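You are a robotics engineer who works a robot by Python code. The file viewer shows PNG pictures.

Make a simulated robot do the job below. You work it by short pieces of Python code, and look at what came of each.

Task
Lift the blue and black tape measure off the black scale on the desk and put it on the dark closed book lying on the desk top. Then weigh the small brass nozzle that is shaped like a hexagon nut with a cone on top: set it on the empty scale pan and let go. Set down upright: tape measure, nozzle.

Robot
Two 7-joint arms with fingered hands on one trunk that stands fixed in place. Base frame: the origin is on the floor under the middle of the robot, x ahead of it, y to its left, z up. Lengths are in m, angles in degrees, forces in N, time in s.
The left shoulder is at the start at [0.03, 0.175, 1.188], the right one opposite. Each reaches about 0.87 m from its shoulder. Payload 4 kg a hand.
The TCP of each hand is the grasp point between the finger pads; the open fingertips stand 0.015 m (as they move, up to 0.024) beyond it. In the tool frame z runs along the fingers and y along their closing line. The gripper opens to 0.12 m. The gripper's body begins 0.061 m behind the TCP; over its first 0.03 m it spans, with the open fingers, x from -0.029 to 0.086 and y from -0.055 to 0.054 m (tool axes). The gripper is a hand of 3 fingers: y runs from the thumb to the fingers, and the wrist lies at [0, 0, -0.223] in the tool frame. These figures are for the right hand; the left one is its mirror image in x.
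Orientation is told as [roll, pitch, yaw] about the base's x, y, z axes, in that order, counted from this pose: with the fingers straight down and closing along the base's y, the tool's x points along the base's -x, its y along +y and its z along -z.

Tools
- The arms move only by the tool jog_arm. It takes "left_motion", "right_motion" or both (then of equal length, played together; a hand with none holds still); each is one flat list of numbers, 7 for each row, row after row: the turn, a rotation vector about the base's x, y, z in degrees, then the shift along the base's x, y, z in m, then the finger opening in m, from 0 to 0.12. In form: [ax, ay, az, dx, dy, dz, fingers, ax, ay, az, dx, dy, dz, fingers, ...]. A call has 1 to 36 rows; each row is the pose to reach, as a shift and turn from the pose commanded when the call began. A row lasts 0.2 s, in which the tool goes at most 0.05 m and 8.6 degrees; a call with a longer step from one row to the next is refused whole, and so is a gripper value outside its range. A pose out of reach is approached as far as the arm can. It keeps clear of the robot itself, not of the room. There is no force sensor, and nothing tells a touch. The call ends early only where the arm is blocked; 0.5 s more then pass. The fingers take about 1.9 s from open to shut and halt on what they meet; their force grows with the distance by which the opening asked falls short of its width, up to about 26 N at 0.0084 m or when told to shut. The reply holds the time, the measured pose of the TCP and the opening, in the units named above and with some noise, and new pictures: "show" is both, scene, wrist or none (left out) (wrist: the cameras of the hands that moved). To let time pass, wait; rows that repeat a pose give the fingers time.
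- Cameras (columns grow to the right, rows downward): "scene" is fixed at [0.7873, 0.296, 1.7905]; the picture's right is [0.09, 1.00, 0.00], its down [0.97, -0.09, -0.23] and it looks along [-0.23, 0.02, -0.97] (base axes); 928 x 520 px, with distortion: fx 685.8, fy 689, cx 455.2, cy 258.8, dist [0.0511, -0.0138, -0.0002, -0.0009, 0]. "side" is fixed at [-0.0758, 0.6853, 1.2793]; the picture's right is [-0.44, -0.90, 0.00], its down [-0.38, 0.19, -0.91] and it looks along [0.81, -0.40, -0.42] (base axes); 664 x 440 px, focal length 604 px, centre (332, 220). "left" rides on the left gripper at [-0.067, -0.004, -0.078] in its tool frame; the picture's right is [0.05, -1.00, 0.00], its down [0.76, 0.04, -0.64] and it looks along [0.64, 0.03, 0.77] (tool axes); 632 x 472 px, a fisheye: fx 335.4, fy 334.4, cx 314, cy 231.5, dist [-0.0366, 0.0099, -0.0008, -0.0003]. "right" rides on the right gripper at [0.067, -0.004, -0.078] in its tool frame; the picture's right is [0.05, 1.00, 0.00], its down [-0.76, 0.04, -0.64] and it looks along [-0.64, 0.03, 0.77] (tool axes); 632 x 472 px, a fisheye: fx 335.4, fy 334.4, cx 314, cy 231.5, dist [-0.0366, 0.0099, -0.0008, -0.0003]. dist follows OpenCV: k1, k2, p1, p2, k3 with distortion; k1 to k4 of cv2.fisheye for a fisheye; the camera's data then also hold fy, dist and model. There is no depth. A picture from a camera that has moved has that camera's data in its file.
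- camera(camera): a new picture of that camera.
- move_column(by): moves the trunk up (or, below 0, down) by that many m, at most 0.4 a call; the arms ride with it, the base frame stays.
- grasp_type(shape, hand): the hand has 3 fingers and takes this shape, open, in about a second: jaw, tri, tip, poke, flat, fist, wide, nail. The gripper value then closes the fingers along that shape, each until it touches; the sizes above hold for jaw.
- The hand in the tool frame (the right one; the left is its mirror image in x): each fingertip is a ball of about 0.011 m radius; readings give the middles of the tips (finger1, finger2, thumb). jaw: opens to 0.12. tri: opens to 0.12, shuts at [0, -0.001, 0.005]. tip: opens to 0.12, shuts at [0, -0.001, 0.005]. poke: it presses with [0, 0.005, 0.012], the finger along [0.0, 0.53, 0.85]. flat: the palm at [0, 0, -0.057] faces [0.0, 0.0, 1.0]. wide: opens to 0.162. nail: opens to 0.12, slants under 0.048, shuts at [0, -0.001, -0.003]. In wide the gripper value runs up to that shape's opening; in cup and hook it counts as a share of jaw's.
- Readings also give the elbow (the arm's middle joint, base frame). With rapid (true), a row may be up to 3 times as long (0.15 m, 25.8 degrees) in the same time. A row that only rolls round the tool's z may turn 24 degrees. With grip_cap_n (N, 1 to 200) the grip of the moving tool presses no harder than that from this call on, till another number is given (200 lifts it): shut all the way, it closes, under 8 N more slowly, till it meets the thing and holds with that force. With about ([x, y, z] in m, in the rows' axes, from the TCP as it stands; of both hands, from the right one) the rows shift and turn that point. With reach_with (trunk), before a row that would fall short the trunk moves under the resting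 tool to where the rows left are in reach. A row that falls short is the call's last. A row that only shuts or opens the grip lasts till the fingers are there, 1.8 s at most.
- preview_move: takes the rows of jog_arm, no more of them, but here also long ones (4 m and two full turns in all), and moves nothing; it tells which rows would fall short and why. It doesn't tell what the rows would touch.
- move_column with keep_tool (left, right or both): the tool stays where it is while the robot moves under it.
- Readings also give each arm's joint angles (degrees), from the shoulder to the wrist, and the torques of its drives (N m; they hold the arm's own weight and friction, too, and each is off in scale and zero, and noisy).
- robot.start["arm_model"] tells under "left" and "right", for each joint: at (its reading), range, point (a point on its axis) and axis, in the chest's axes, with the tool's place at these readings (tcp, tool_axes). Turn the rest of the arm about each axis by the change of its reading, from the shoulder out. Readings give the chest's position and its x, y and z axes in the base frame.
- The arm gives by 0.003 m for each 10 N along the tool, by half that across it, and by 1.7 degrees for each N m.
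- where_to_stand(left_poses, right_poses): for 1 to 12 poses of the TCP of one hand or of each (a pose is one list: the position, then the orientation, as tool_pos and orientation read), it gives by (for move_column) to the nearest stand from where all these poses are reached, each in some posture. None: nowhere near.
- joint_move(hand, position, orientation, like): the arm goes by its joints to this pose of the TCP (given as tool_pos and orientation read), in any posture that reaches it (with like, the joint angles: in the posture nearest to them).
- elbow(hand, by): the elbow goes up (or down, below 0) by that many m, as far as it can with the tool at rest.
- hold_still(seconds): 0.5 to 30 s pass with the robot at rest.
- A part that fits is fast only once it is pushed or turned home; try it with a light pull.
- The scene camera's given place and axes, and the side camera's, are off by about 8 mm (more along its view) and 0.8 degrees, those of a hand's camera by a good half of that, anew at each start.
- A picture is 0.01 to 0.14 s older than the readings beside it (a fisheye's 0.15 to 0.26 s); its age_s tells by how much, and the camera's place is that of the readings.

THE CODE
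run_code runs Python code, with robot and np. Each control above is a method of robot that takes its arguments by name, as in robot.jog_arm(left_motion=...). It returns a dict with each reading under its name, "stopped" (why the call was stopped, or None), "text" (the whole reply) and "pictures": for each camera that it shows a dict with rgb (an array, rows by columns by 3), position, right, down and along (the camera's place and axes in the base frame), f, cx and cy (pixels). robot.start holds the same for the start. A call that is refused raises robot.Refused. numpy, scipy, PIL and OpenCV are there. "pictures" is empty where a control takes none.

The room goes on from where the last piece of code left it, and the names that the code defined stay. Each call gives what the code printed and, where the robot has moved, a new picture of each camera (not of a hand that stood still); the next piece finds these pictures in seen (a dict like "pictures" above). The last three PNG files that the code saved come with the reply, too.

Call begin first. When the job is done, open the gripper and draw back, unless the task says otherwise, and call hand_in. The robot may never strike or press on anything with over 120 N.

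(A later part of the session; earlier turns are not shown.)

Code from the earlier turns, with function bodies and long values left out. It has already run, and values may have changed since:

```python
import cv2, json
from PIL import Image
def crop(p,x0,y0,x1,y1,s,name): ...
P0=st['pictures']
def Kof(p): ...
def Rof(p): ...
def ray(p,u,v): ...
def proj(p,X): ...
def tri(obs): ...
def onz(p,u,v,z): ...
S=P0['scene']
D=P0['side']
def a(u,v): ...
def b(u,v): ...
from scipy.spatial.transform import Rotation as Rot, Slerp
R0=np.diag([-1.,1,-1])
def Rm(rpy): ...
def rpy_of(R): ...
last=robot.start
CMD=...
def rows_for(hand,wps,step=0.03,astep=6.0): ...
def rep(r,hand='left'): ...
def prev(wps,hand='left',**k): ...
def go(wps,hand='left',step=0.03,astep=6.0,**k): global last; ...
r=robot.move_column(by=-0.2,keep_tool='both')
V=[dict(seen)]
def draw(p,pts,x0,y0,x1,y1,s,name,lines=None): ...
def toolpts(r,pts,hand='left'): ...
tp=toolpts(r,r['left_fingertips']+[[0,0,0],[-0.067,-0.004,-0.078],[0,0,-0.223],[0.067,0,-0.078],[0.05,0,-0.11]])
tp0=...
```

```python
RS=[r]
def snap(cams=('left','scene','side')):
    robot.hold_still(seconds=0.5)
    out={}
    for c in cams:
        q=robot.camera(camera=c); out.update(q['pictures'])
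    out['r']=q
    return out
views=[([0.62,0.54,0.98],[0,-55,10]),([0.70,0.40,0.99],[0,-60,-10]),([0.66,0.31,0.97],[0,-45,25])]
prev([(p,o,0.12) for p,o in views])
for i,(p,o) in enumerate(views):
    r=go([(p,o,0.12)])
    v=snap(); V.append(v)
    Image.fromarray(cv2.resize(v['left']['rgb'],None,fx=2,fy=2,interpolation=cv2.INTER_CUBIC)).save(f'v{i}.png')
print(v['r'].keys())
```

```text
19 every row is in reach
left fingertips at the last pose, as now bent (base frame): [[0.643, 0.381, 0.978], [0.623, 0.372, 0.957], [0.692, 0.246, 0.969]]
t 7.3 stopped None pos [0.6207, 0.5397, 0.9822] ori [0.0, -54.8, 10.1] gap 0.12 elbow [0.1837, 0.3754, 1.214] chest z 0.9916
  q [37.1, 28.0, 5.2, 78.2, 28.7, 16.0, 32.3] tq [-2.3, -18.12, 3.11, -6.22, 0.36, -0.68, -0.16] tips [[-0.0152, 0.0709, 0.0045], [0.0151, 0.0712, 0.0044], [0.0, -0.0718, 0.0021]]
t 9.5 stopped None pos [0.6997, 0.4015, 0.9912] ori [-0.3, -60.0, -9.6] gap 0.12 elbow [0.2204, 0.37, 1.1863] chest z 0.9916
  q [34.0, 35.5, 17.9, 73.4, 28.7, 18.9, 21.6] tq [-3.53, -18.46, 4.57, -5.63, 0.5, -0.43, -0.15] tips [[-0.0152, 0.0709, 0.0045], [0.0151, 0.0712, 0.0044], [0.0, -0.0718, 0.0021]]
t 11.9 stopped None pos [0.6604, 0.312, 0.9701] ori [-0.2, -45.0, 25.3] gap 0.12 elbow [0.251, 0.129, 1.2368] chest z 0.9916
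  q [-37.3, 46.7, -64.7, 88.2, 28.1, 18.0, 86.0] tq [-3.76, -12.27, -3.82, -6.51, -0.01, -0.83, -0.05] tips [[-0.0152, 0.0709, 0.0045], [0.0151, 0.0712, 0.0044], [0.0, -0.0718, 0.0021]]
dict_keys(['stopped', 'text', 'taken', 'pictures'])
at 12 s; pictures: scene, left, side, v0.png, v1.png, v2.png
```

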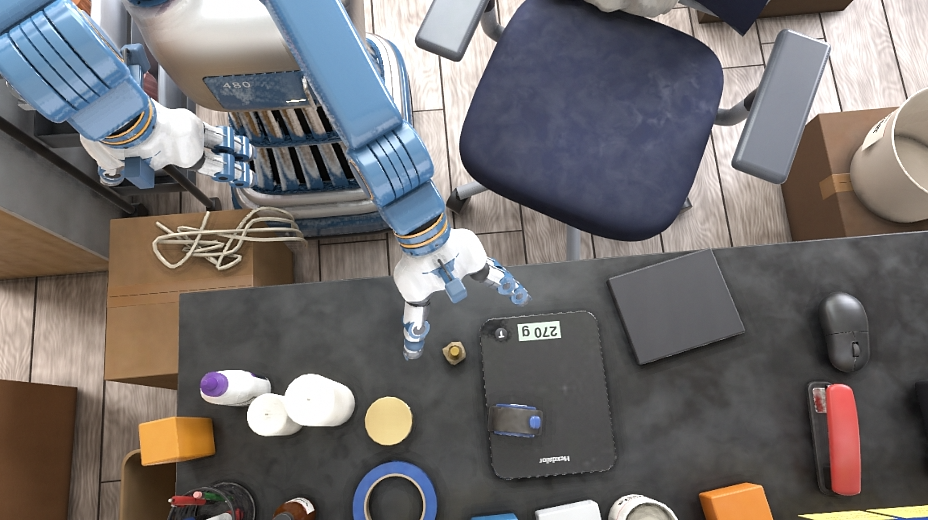

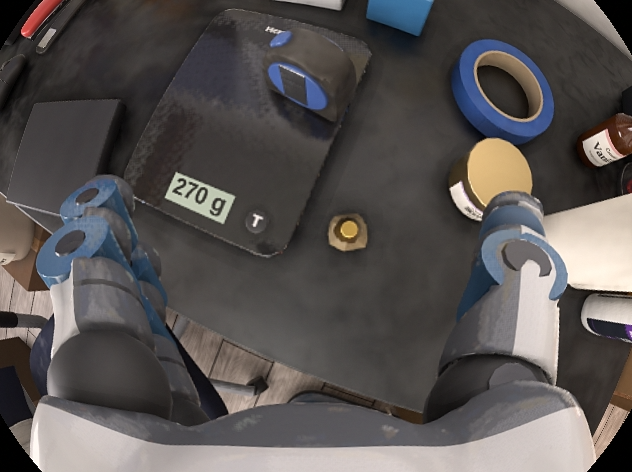

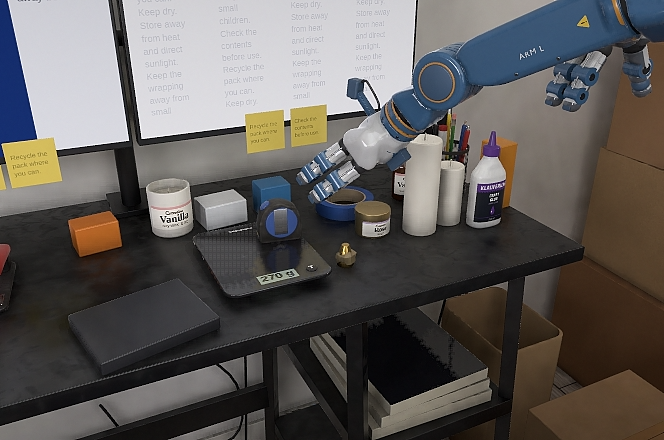

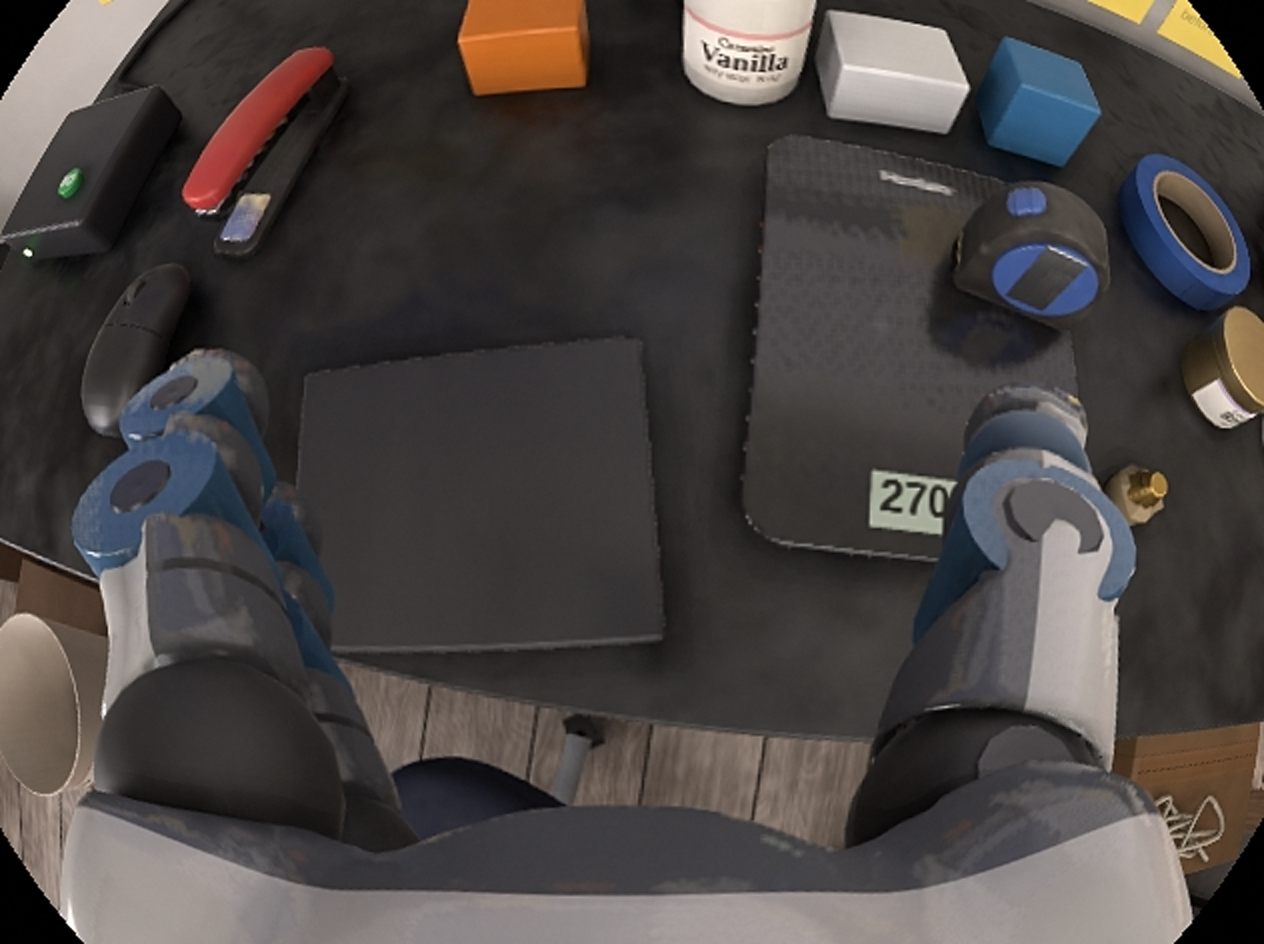

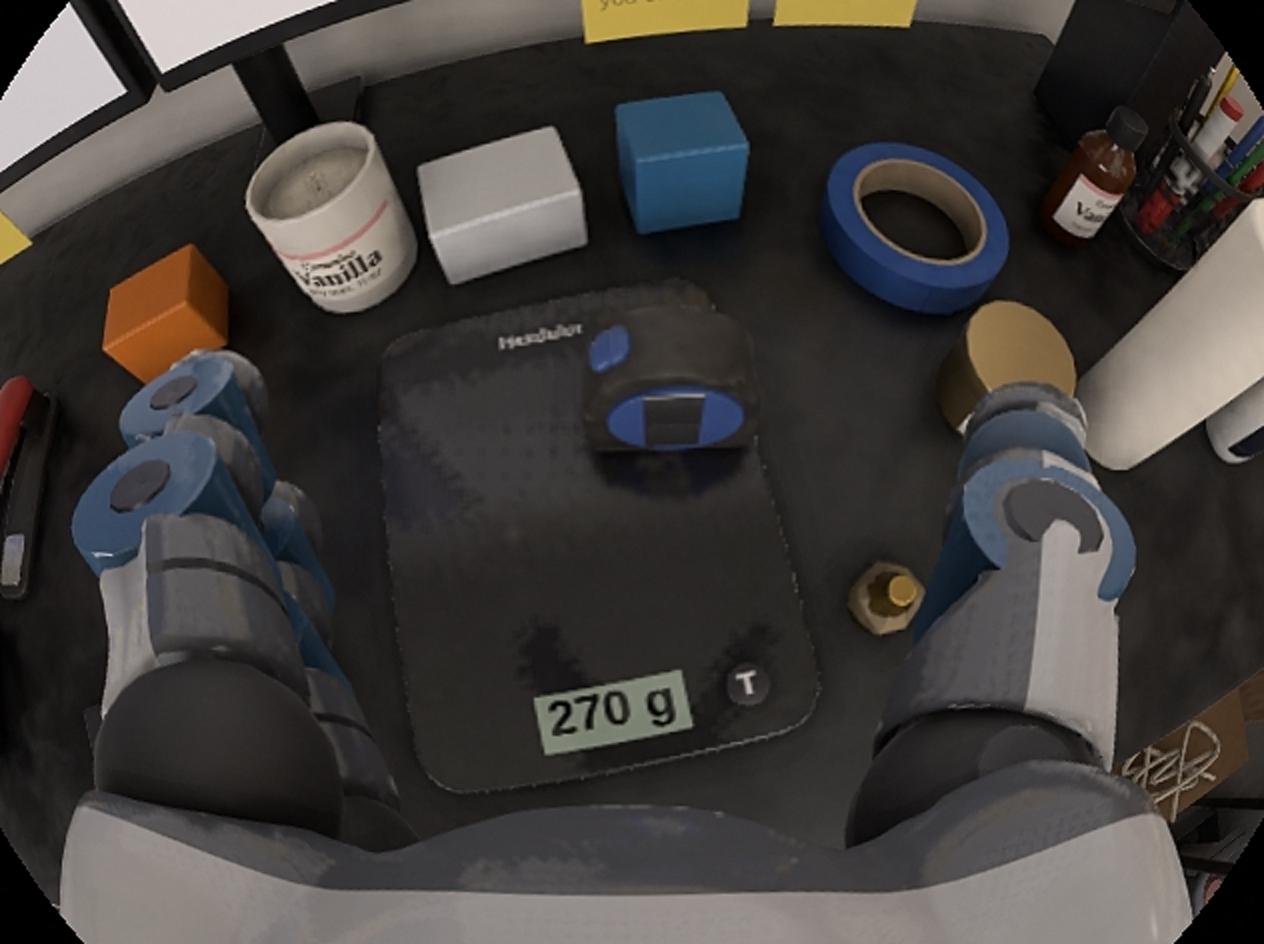

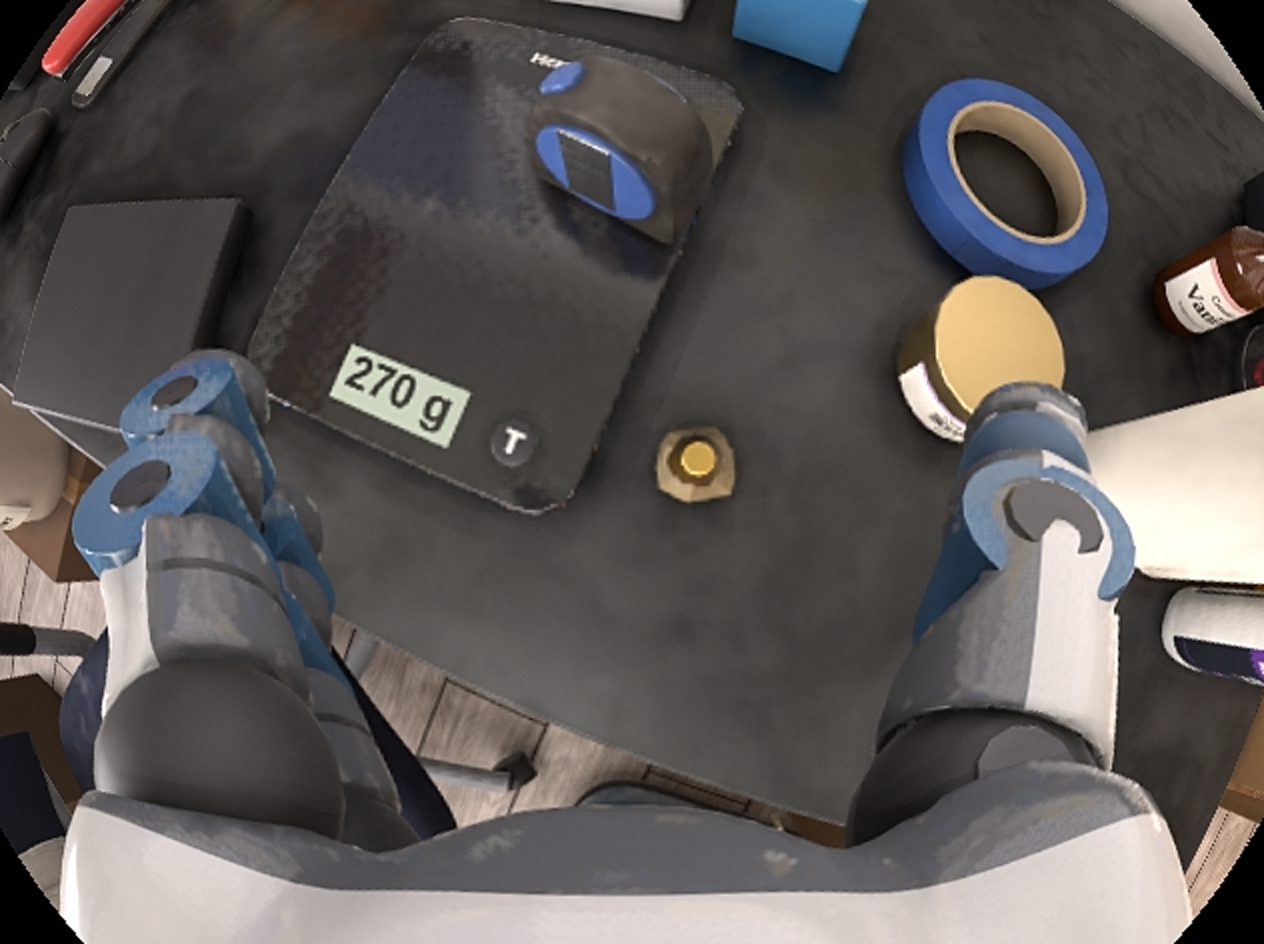

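```python
from scipy.optimize import least_squares
def h(u,v): return ((u+.5)/2-.5,(v+.5)/2-.5)
def A_(u,v): return a(u,v)[1:]
def B_(u,v): return b(u,v)[1:]
OBS={
'disp1':{0:(345.7,163),2:h(692,729),3:h(449,447),'S':A_(341,329),'D':B_(874,373)},
'disp2':{0:(289,164),1:h(869,526),2:h(544,754),3:h(329,394),'S':A_(489,318),'D':B_(738,402)},
'disp3':{0:(289.5,142),1:h(871,470),2:h(534,698),3:h(352,344),'S':A_(494,377),'D':B_(721,375)},
'disp4':{0:(344.5,141),2:h(681,670),3:h(470,394),'S':A_(346,389),'D':B_(858,347)},
'T':{0:(367,149),2:h(747,684),3:h(513,441),'S':A_(284,363),'D':B_(914,339)},
'noz':{0:(427,128.5),1:h(1158,483),2:h(902,591),3:h(699,458),'S':A_(120,424),'D':B_(1034,260)},
'book1':{0:(220,217),1:h(662,635),'S':A_(662,174),'D':B_(593,516)},
'book4':{0:(202,118),1:h(640,338),3:h(241,199),'S':A_(772,470),'D':B_(448,380)},
'book3':{0:(98,155),1:h(305,375),3:h(68,207),'S':A_(1137,354),'D':B_(65,513)},
'book2':{3:h(13,403),'S':A_(1019,65),'D':B_(180,682)},
'btn':{0:(336,27),1:h(1027,200),2:h(609,349),3:h(561,78),'S':A_(402,672),'D':B_(750,120)},
'logo':{0:(310,31),1:h(917,183),2:h(541,336),'S':A_(470,803),'D':B_(666,210)},
'blue_b1':{1:h(988,145),2:h(638,233),3:h(734,37)},
'blue_b2':{1:h(1063,166),2:h(739,217),3:h(838,71)},
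'white_b1':{1:h(829,116),2:h(451,285),'D':B_(553,211)},
'white_b2':{1:h(947,133),2:h(587,243),3:h(682,20),'D':B_(691,176)},
'orange_b1':{1:h(474,95),'D':B_(105,302)},
'orange_b2':{1:h(585,85),2:h(227,344),'D':B_(251,267)},
}
def adj(p,x,local=True):
    q=dict(p); R=Rof(p); 
    q['position']=np.array(p['position'])+R.T@x[:3]
    Rn=Rot.from_rotvec(x[3:6]).as_matrix()@R
    q['right'],q['down'],q['along']=Rn
    return q
def bundle(OBS,V,verbose=True):
    names=list(OBS); nv=len(V)
    def cam0(k): return S if k=='S' else D if k=='D' else V[k]['left']
    X0=np.array([tri([(cam0(k),*uv) for k,uv in OBS[n].items()])[0] for n in names])
    def cams(x):
        C={'S':adj(S,x[6:12]),'D':adj(D,x[12:18])}
        for i in range(nv): C[i]=adj(adj(V[i]['left'],x[:6]),x[18+6*i:24+6*i])
        return C
    n0=18+6*nv
    sig=np.r_[[.003]*3,[np.radians(.35)]*3,[.006,.006,.012],[np.radians(.6)]*3,[.006,.006,.012],[np.radians(.6)]*3,np.tile(np.r_[[.0006]*3,[np.radians(.12)]*3],nv)]
    def f(x):
        C=cams(x); X=x[n0:].reshape(-1,3); res=[x[:n0]/sig]
        for j,n in enumerate(names):
            for k,uv in OBS[n].items(): res.append((proj(C[k],X[j])[0]-uv)/0.6)
        return np.concatenate(res)
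    s=least_squares(f,np.r_[np.zeros(n0),X0.ravel()],loss='soft_l1',x_scale=np.r_[sig,[.002]*X0.size])
    x=s.x; C=cams(x); X=x[n0:].reshape(-1,3)
    cov=np.linalg.inv(s.jac.T@s.jac); sd=np.sqrt(np.diag(cov))
    if verbose:
        for i,nm in enumerate(['hand','scene','side']): print(nm,x[6*i:6*i+3].round(4),np.degrees(x[6*i+3:6*i+6]).round(2),'sd',sd[6*i:6*i+3].round(4))
        for j,n in enumerate(names): print(n,X[j].round(4),sd[n0+3*j:n0+3*j+3].round(4),{k:round(float(np.linalg.norm(proj(C[k],X[j])[0]-uv)),1) for k,uv in OBS[n].items()})
    return x,C,dict(zip(names,X))
xb,C,PT=bundle(OBS,V)
```

```text
hand [-0.0016  0.0002  0.0001] [-0.78 -0.21 -0.05] sd [0.0019 0.0018 0.0025]
scene [-0.0027 -0.0021 -0.0058] [-0.3   0.22  0.48] sd [0.0051 0.0054 0.0048]
side [-0.0002  0.0014  0.0018] [ 0.43  0.64 -0.23] sd [0.0038 0.0044 0.0049]
disp1 [0.6522 0.3917 0.8147] [0.002  0.0019 0.0033] {0: 0.8, 2: 0.6, 3: 1.1, 'S': 0.1, 'D': 0.3}
disp2 [0.6527 0.4523 0.8172] [0.0019 0.0019 0.0032] {0: 0.5, 1: 0.9, 2: 0.4, 3: 0.1, 'S': 0.2, 'D': 0.5}
disp3 [0.6767 0.4518 0.8173] [0.0019 0.0019 0.0032] {0: 1.3, 1: 0.3, 2: 0.2, 3: 0.3, 'S': 0.2, 'D': 0.1}
disp4 [0.6765 0.3913 0.8162] [0.0019 0.0019 0.0034] {0: 0.3, 2: 0.3, 3: 1.1, 'S': 0.3, 'D': 1.4}
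T [0.6651 0.367  0.8192] [0.0019 0.0019 0.0033] {0: 0.4, 2: 0.2, 3: 0.2, 'S': 0.4, 'D': 0.2}
noz [0.6849 0.2984 0.8326] [0.0019 0.002  0.0033] {0: 0.9, 1: 0.6, 2: 0.6, 3: 0.0, 'S': 0.3, 'D': 0.1}
book1 [0.5987 0.5309 0.8169] [0.002  0.002  0.0033] {0: 0.8, 1: 0.3, 'S': 0.2, 'D': 0.3}
book4 [0.7232 0.5573 0.8175] [0.0021 0.002  0.0035] {0: 2.2, 1: 0.3, 3: 0.7, 'S': 0.9, 'D': 0.5}
book3 [0.6887 0.7116 0.82  ] [0.0023 0.0025 0.0037] {0: 2.6, 1: 1.0, 3: 0.3, 'S': 0.6, 'D': 0.7}
book2 [0.5645 0.6847 0.8179] [0.0024 0.0024 0.0034] {3: 0.4, 'S': 0.5, 'D': 0.1}
btn [0.7892 0.3945 0.8798] [0.0018 0.0019 0.0032] {0: 0.7, 1: 0.1, 2: 0.1, 3: 0.7, 'S': 0.1, 'D': 0.3}
logo [0.8408 0.4228 0.8169] [0.0022 0.002  0.0037] {0: 0.9, 1: 0.1, 2: 0.7, 'S': 0.3, 'D': 0.3}
blue_b1 [0.9079 0.3603 0.7991] [0.0027 0.0021 0.0042] {1: 0.4, 2: 1.0, 3: 0.4}
blue_b2 [0.9077 0.3024 0.8012] [0.0027 0.0022 0.0043] {1: 0.2, 2: 0.1, 3: 0.2}
white_b1 [0.8969 0.4677 0.802 ] [0.0028 0.0021 0.004 ] {1: 0.2, 2: 0.2, 'D': 0.7}
white_b2 [0.9072 0.3897 0.8003] [0.0026 0.0021 0.004 ] {1: 0.1, 2: 0.3, 3: 0.1, 'D': 0.3}
orange_b1 [0.8887 0.6815 0.8051] [0.0038 0.0026 0.0044] {1: 0.2, 'D': 0.3}
orange_b2 [0.9008 0.6145 0.8026] [0.0029 0.0023 0.004 ] {1: 0.2, 2: 0.1, 'D': 0.1}
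at 12 s; pictures: none, as the robot has not moved
```

```python
def bright(p,g=0.6):
    q=dict(p); q['rgb']=(255*(p['rgb']/255.)**g).astype(np.uint8); return q
def tape_model(c,yaw,w,t,hh):
    Rz=Rot.from_euler('z',yaw,degrees=True).as_matrix(); L=[]
    prof=[(w/2,0)]+[(w/2*np.cos(a_),hh-w/2+w/2*np.sin(a_)) for a_ in np.linspace(0,np.pi,13)]+[(-w/2,0),(w/2,0)]
    for s_ in (-1,1): L.append([np.array(c)+Rz@np.array([s_*t/2,y,z]) for y,z in prof])
    return L
def mosaic(items,name,cols=3,size=420):
    ims=[]
    for p,X,half,pts,lines in items:
        u,v=proj(p,X)[0]; H,W=p['rgb'].shape[:2]
        x0=int(np.clip(u-half,0,W-2*half));y0=int(np.clip(v-half,0,H-2*half))
        im=draw(bright(p),pts,x0,y0,x0+2*half,y0+2*half,size/(2*half),None,lines); ims.append(cv2.resize(im,(size,size)))
    while len(ims)%cols: ims.append(np.zeros_like(ims[0]))
    Image.fromarray(np.vstack([np.hstack(ims[i:i+cols]) for i in range(0,len(ims),cols)])).save(name)
tc=np.array([0.786,0.372,0.817]); L=tape_model(tc,-10,0.068,0.036,0.066)
mosaic([(C[k],tc+[0,0,.03],hf,None,L) for k,hf in [(0,45),(1,55),(2,60),(3,65),('S',42),('D',35)]],'a.png')
mosaic([(C[k],tc+[0,0,.03],hf,None,None) for k,hf in [(0,45),(1,55),(2,60),(3,65),('S',42),('D',35)]],'b.png')
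```

```text
at 12 s; pictures: a.png, b.png
```

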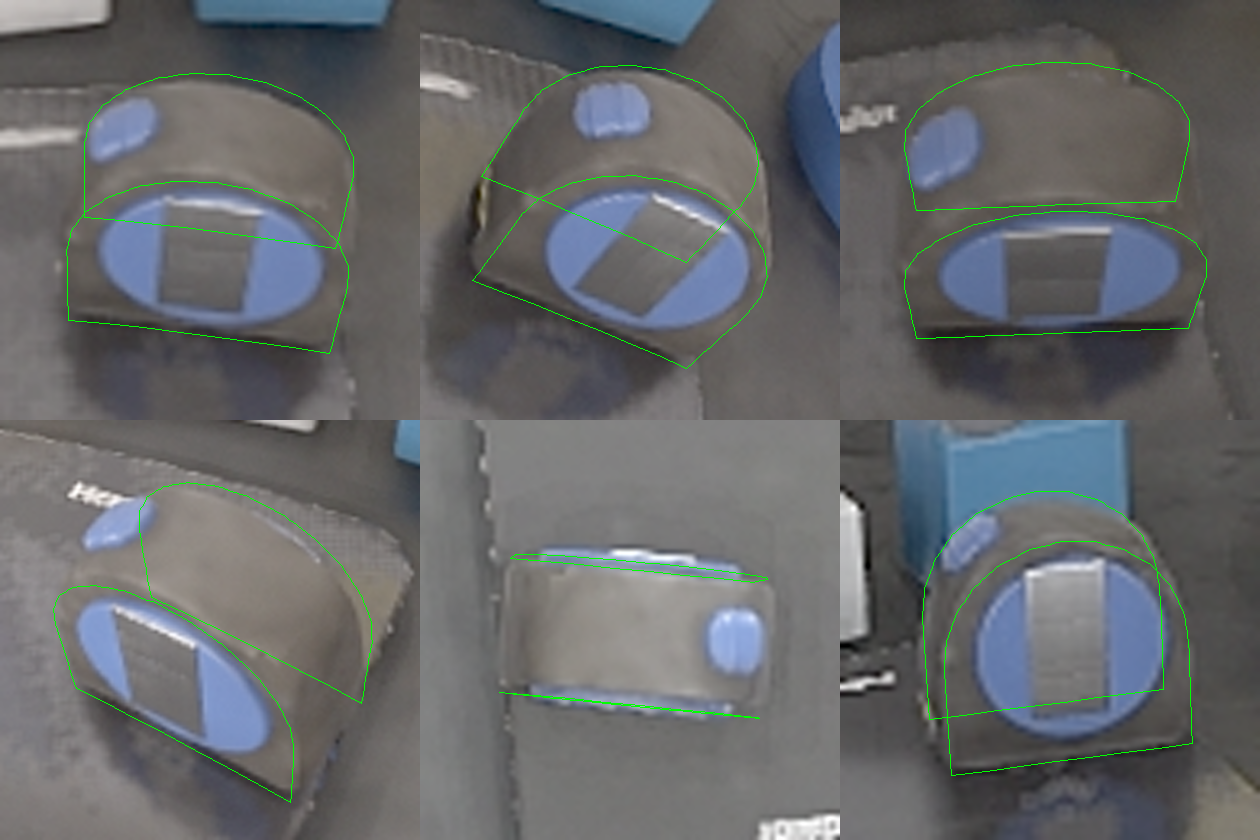

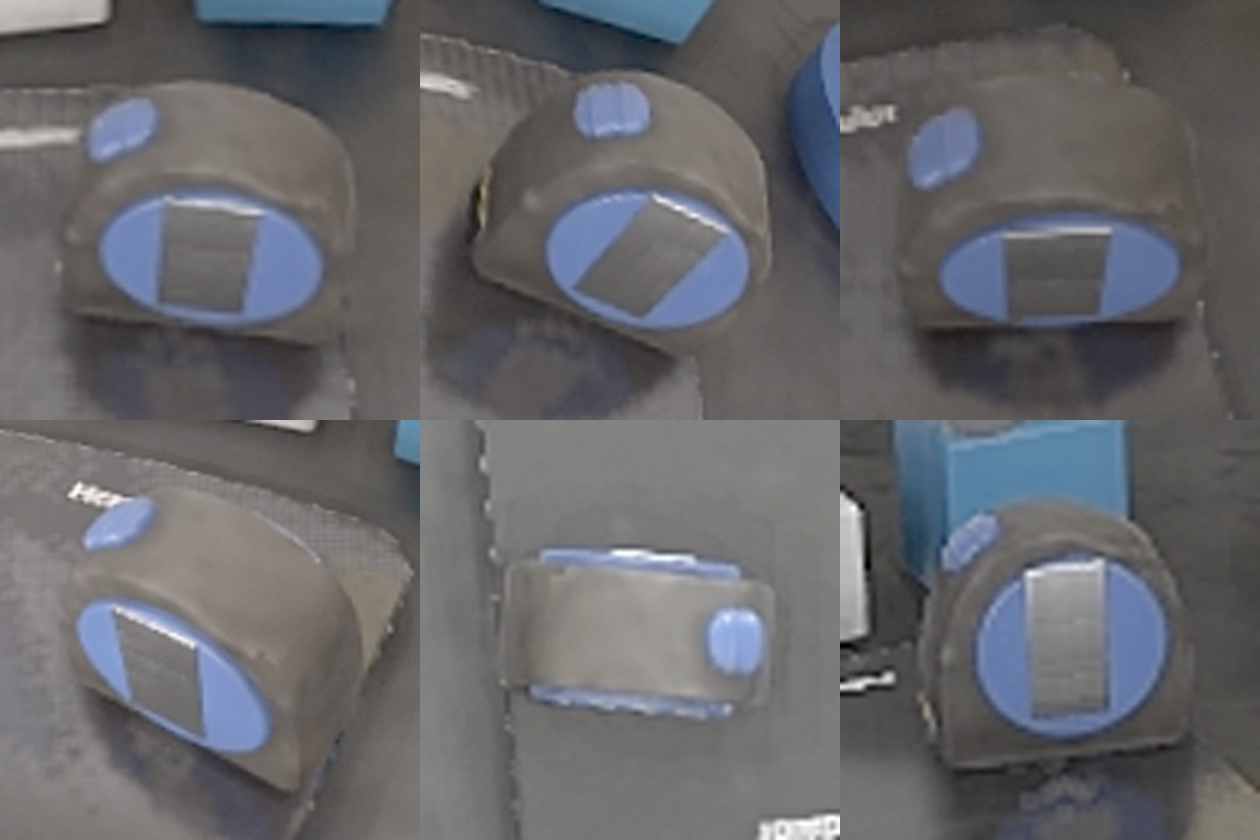

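```python
r=go([([0.72,0.384,0.96],[0,-60,-10],0.12)])
r=go([(None,None,0.069)]); r=robot.hold_still(seconds=0.5); rep(r)
v=snap(); V.append(v); v['r']=r
prev([([0.775,0.3745,0.92],None,0.1),([0.775,0.3745,0.856],None,0.1)])
pc=adj(v['left'],xb[:6])
tp=toolpts(r,r['left_fingertips']+[[0,0,0]])
draw(pc,tp,0,0,632,472,2,'a.png',L)
mosaic([(C['S']|{'rgb':v['scene']['rgb']},tp[3],80,tp,None),(C['D']|{'rgb':v['side']['rgb']},tp[3],60,tp,None)],'b.png',2,640)
```

```text
t 14.2 stopped None pos [0.7193, 0.3845, 0.9598] ori [0.7, -60.1, -10.9] gap 0.12 elbow [0.2372, 0.3742, 1.163] chest z 0.9916
  q [34.7, 40.9, 22.1, 71.6, 21.6, 15.1, 25.0] tq [-3.87, -18.74, 5.1, -5.66, 0.43, -0.58, -0.15] tips [[-0.0152, 0.0709, 0.0045], [0.0151, 0.0712, 0.0044], [0.0, -0.0718, 0.0021]]
t 16.1 stopped None pos [0.7195, 0.3842, 0.9594] ori [0.5, -60.1, -10.6] gap 0.0679 elbow [0.2397, 0.3746, 1.1641] chest z 0.9916
  q [34.7, 40.9, 22.2, 71.6, 21.7, 14.9, 25.0] tq [-4.1, -19.21, 4.99, -5.67, 0.33, -0.47, -0.13] tips [[-0.0147, 0.0448, 0.005], [0.0155, 0.0453, 0.0053], [-0.0003, -0.0456, 0.0039]]
t 16.6 stopped None pos [0.7195, 0.3842, 0.9594] ori [0.5, -60.1, -10.6] gap 0.0688 elbow [0.2397, 0.3746, 1.1641] chest z 0.9916
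  q [34.7, 40.9, 22.2, 71.6, 21.7, 14.9, 25.0] tq [-4.11, -19.19, 4.6, -5.64, 0.31, -0.46, -0.08] tips [[-0.0147, 0.0448, 0.005], [0.0155, 0.0453, 0.0053], [-0.0003, -0.0456, 0.0039]]
6 every row is in reach
left fingertips at the last pose, as now bent (base frame): [[0.794, 0.418, 0.868], [0.779, 0.42, 0.842], [0.77, 0.329, 0.855]]
at 17 s; pictures: scene, left, side, a.png, b.png
```

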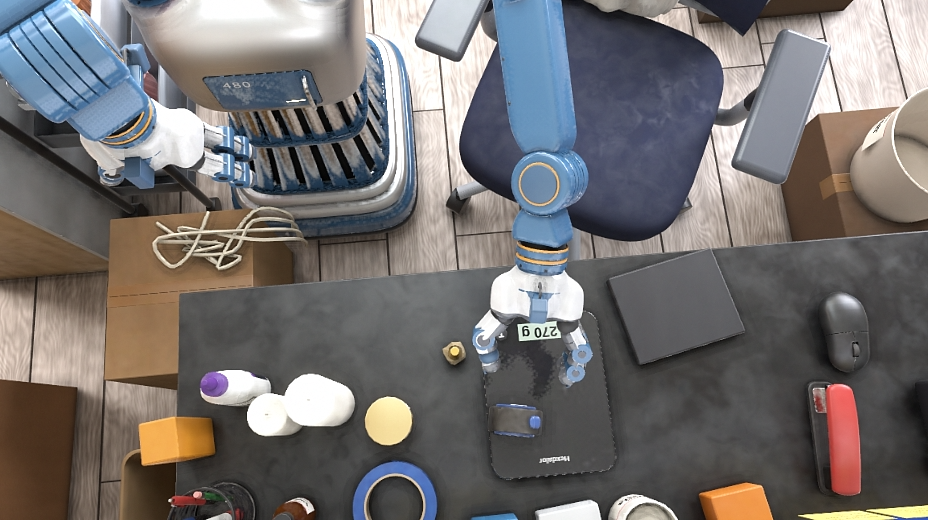

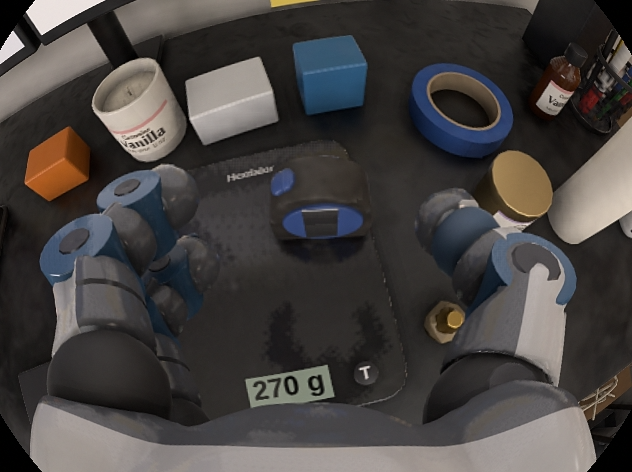

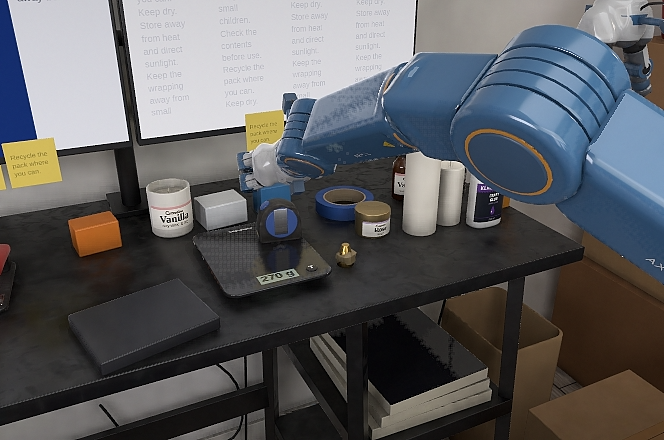

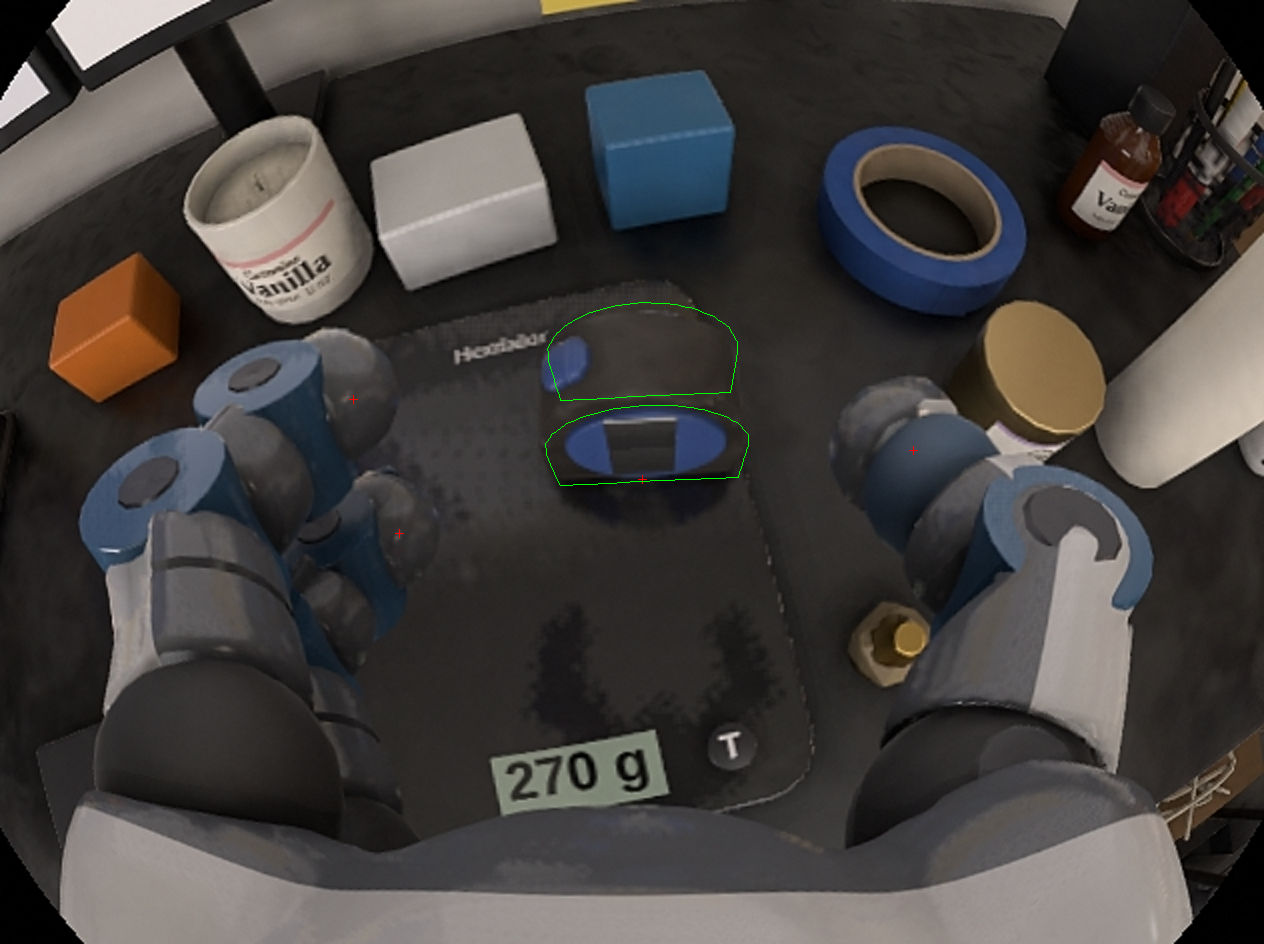

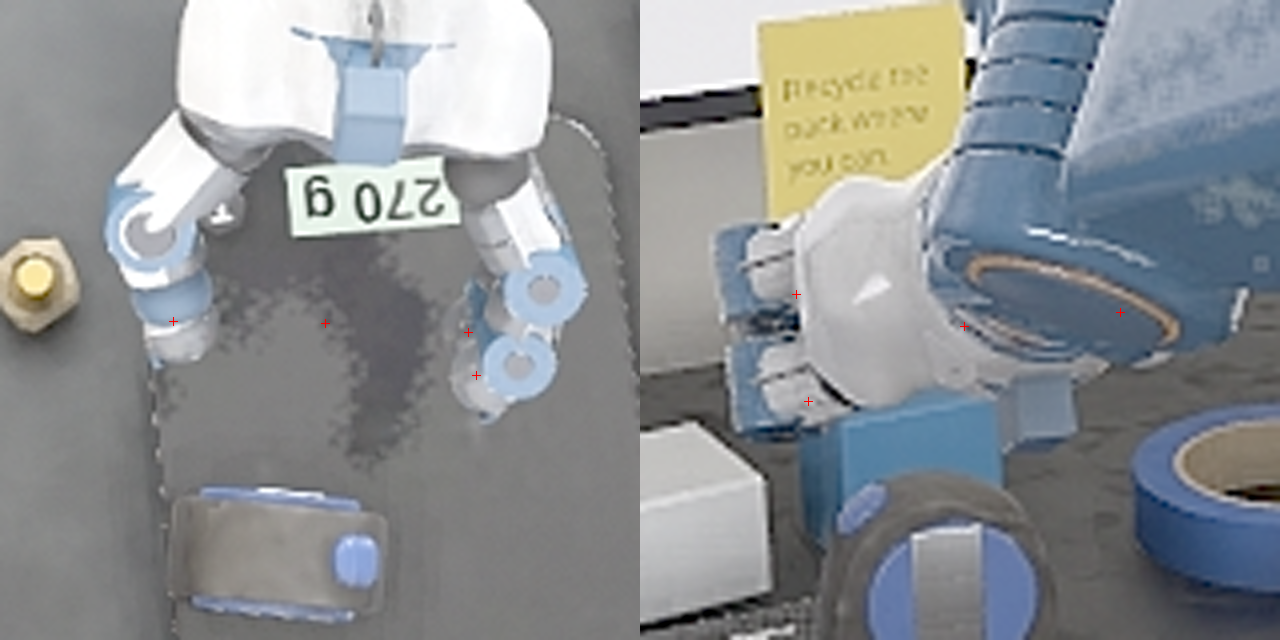

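```python
G=np.array([0.783,0.3735,0.853])
prev([(G+[-0.01,0.002,0.07],None,0.105),(G,None,0.105)])
r=go([(None,None,0.105)])
r=go([(G+[-0.01,0.002,0.07],None,0.105),(G+[-0.004,0.0007,0.025],None,0.105,0.015)])
v=snap(); V.append(v); v['r']=r
pc=adj(v['left'],xb[:6])
L=tape_model([0.7868,0.3725,0.817],-10,0.069,0.033,0.065)
tp=toolpts(r,r['left_fingertips']+[[0,0,0]])
draw(bright(pc,.75),tp,0,0,632,472,2,'a.png',L)
mosaic([(C['S']|{'rgb':v['scene']['rgb']},tp[3],70,tp,None),(C['D']|{'rgb':v['side']['rgb']},tp[3],60,tp,None)],'b.png',2,640)
```

```text
6 every row is in reach
left fingertips at the last pose, as now bent (base frame): [[0.802, 0.417, 0.865], [0.787, 0.419, 0.839], [0.778, 0.328, 0.852]]
t 18.0 stopped None pos [0.7195, 0.3842, 0.9594] ori [0.5, -60.1, -10.6] gap 0.106 elbow [0.2397, 0.3746, 1.1641] chest z 0.9916
  q [34.7, 40.9, 22.2, 71.6, 21.7, 14.9, 25.0] tq [-3.93, -19.08, 4.77, -5.74, 0.32, -0.49, -0.15] tips [[-0.0151, 0.0623, 0.0048], [0.0155, 0.0619, 0.0054], [0.0003, -0.0644, 0.0038]]
t 20.0 stopped None pos [0.7803, 0.3752, 0.8785] ori [0.5, -60.1, -10.6] gap 0.1063 elbow [0.3001, 0.3565, 1.079] chest z 0.9916
  q [29.6, 58.5, 19.4, 52.6, 20.0, 16.3, 24.1] tq [-4.82, -21.63, 4.15, -5.16, 0.39, -0.48, -0.09] tips [[-0.0151, 0.0623, 0.0048], [0.0155, 0.0619, 0.0054], [0.0004, -0.0646, 0.0044]]
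at 20 s; pictures: scene, left, side, a.png, b.png
```

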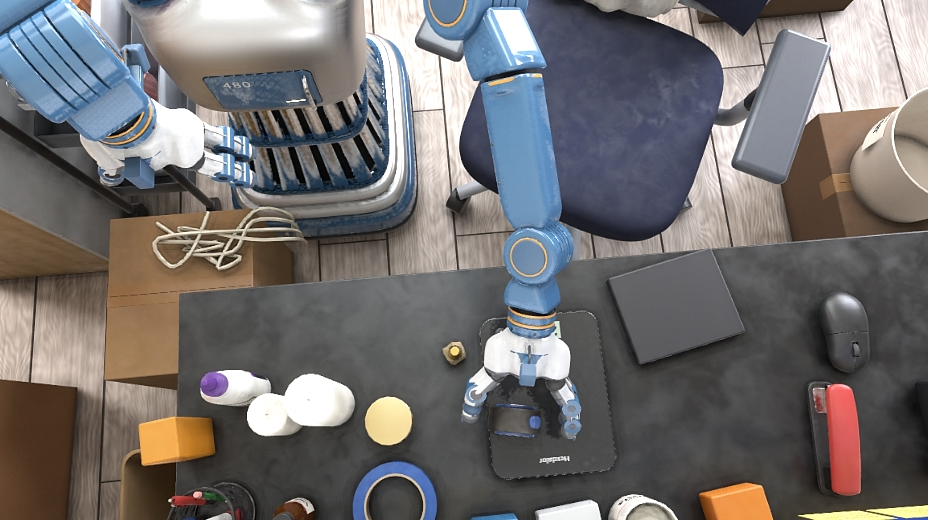

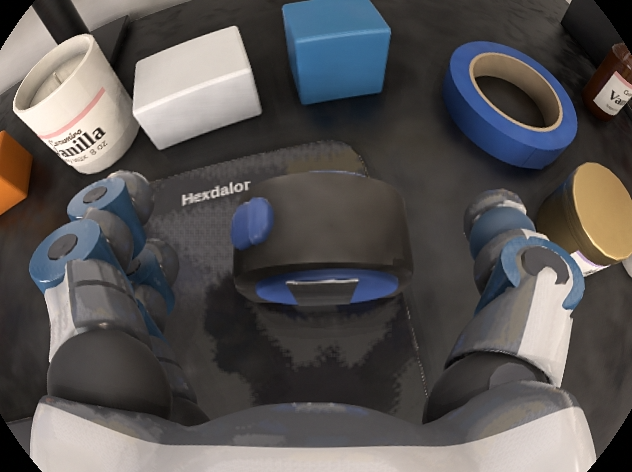

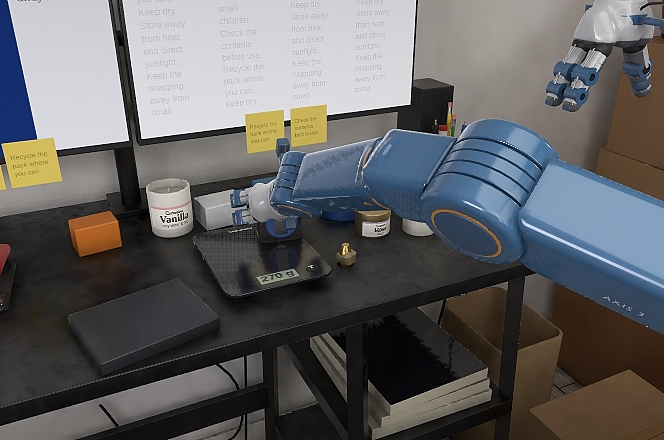

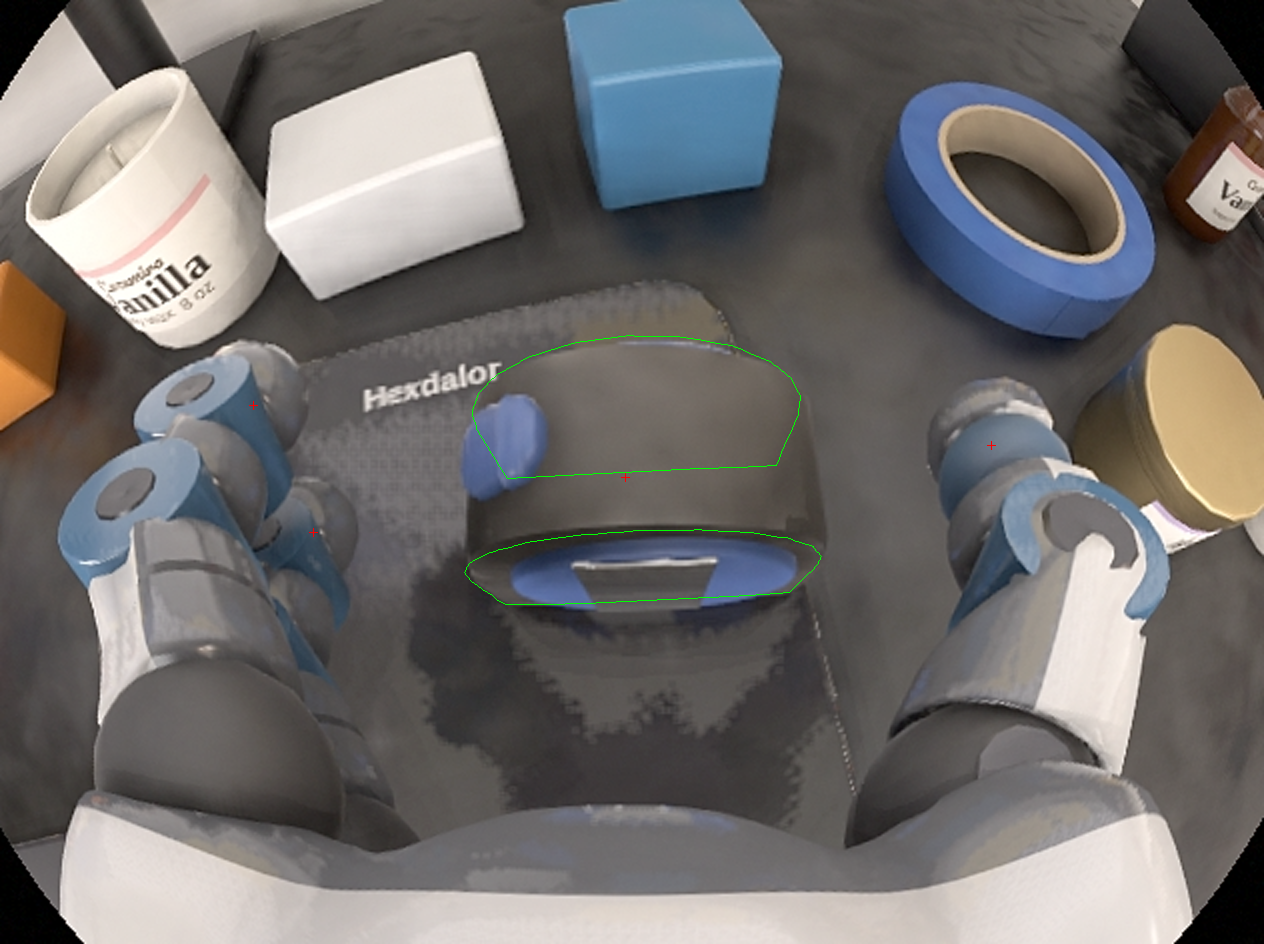

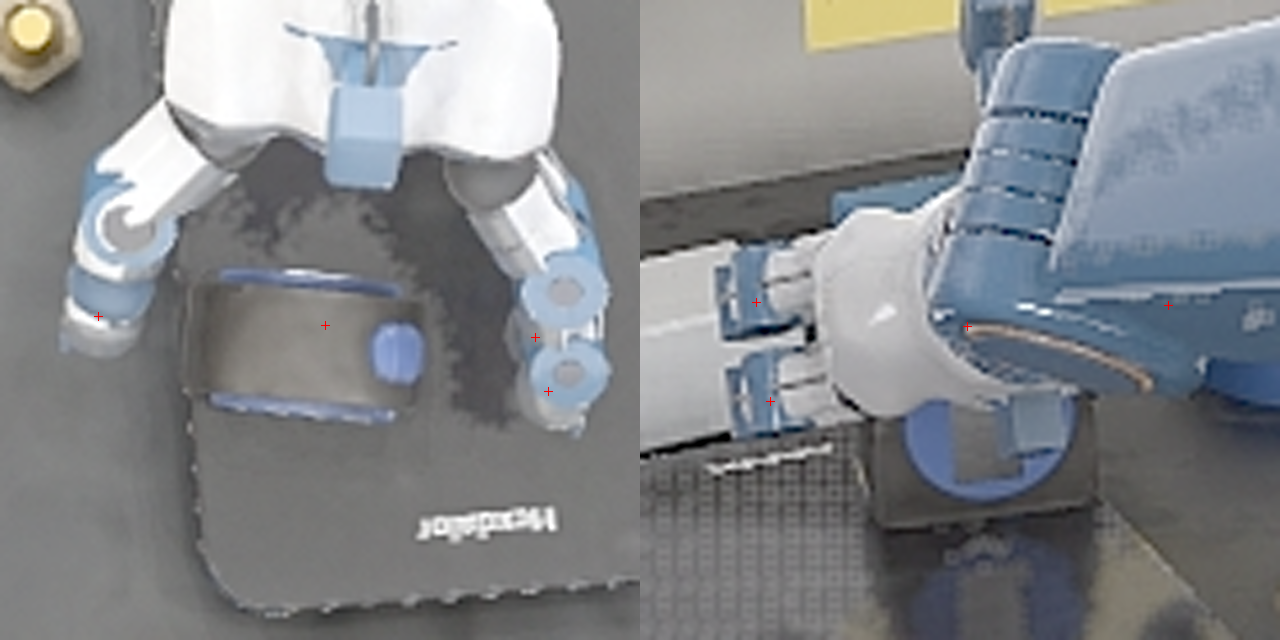

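```python
G=np.array([0.781,0.3725,0.853])
r=go([(G,None,0.105,0.008)])
v=snap(); v['r']=r
pc=adj(v['left'],xb[:6])
tp=toolpts(r,r['left_fingertips']+[[0,0,0]]); print(tp)
draw(bright(pc,.75),tp,0,0,632,472,2,'a.png',L)
mosaic([(C['S']|{'rgb':v['scene']['rgb']},tp[3],70,tp,None),(C['D']|{'rgb':v['side']['rgb']},tp[3],70,tp,None)],'b.png',2,640)
```

```text
t 22.2 stopped None pos [0.7801, 0.3739, 0.8543] ori [0.5, -60.1, -10.6] gap 0.1063 elbow [0.3006, 0.356, 1.0623] chest z 0.9916
  q [31.1, 61.3, 21.6, 52.1, 20.0, 14.8, 21.5] tq [-4.9, -21.35, 4.56, -5.0, 0.35, -0.38, -0.09] tips [[-0.0151, 0.0623, 0.0048], [0.0155, 0.0619, 0.0054], [0.0004, -0.0646, 0.0044]]
[[0.80259284 0.43311237 0.8652685 ]
 [0.78804102 0.43543406 0.83844064]
 [0.77225774 0.30968769 0.85147896]
 [0.7801     0.3739     0.8543    ]]
at 23 s; pictures: scene, left, side, a.png, b.png
```

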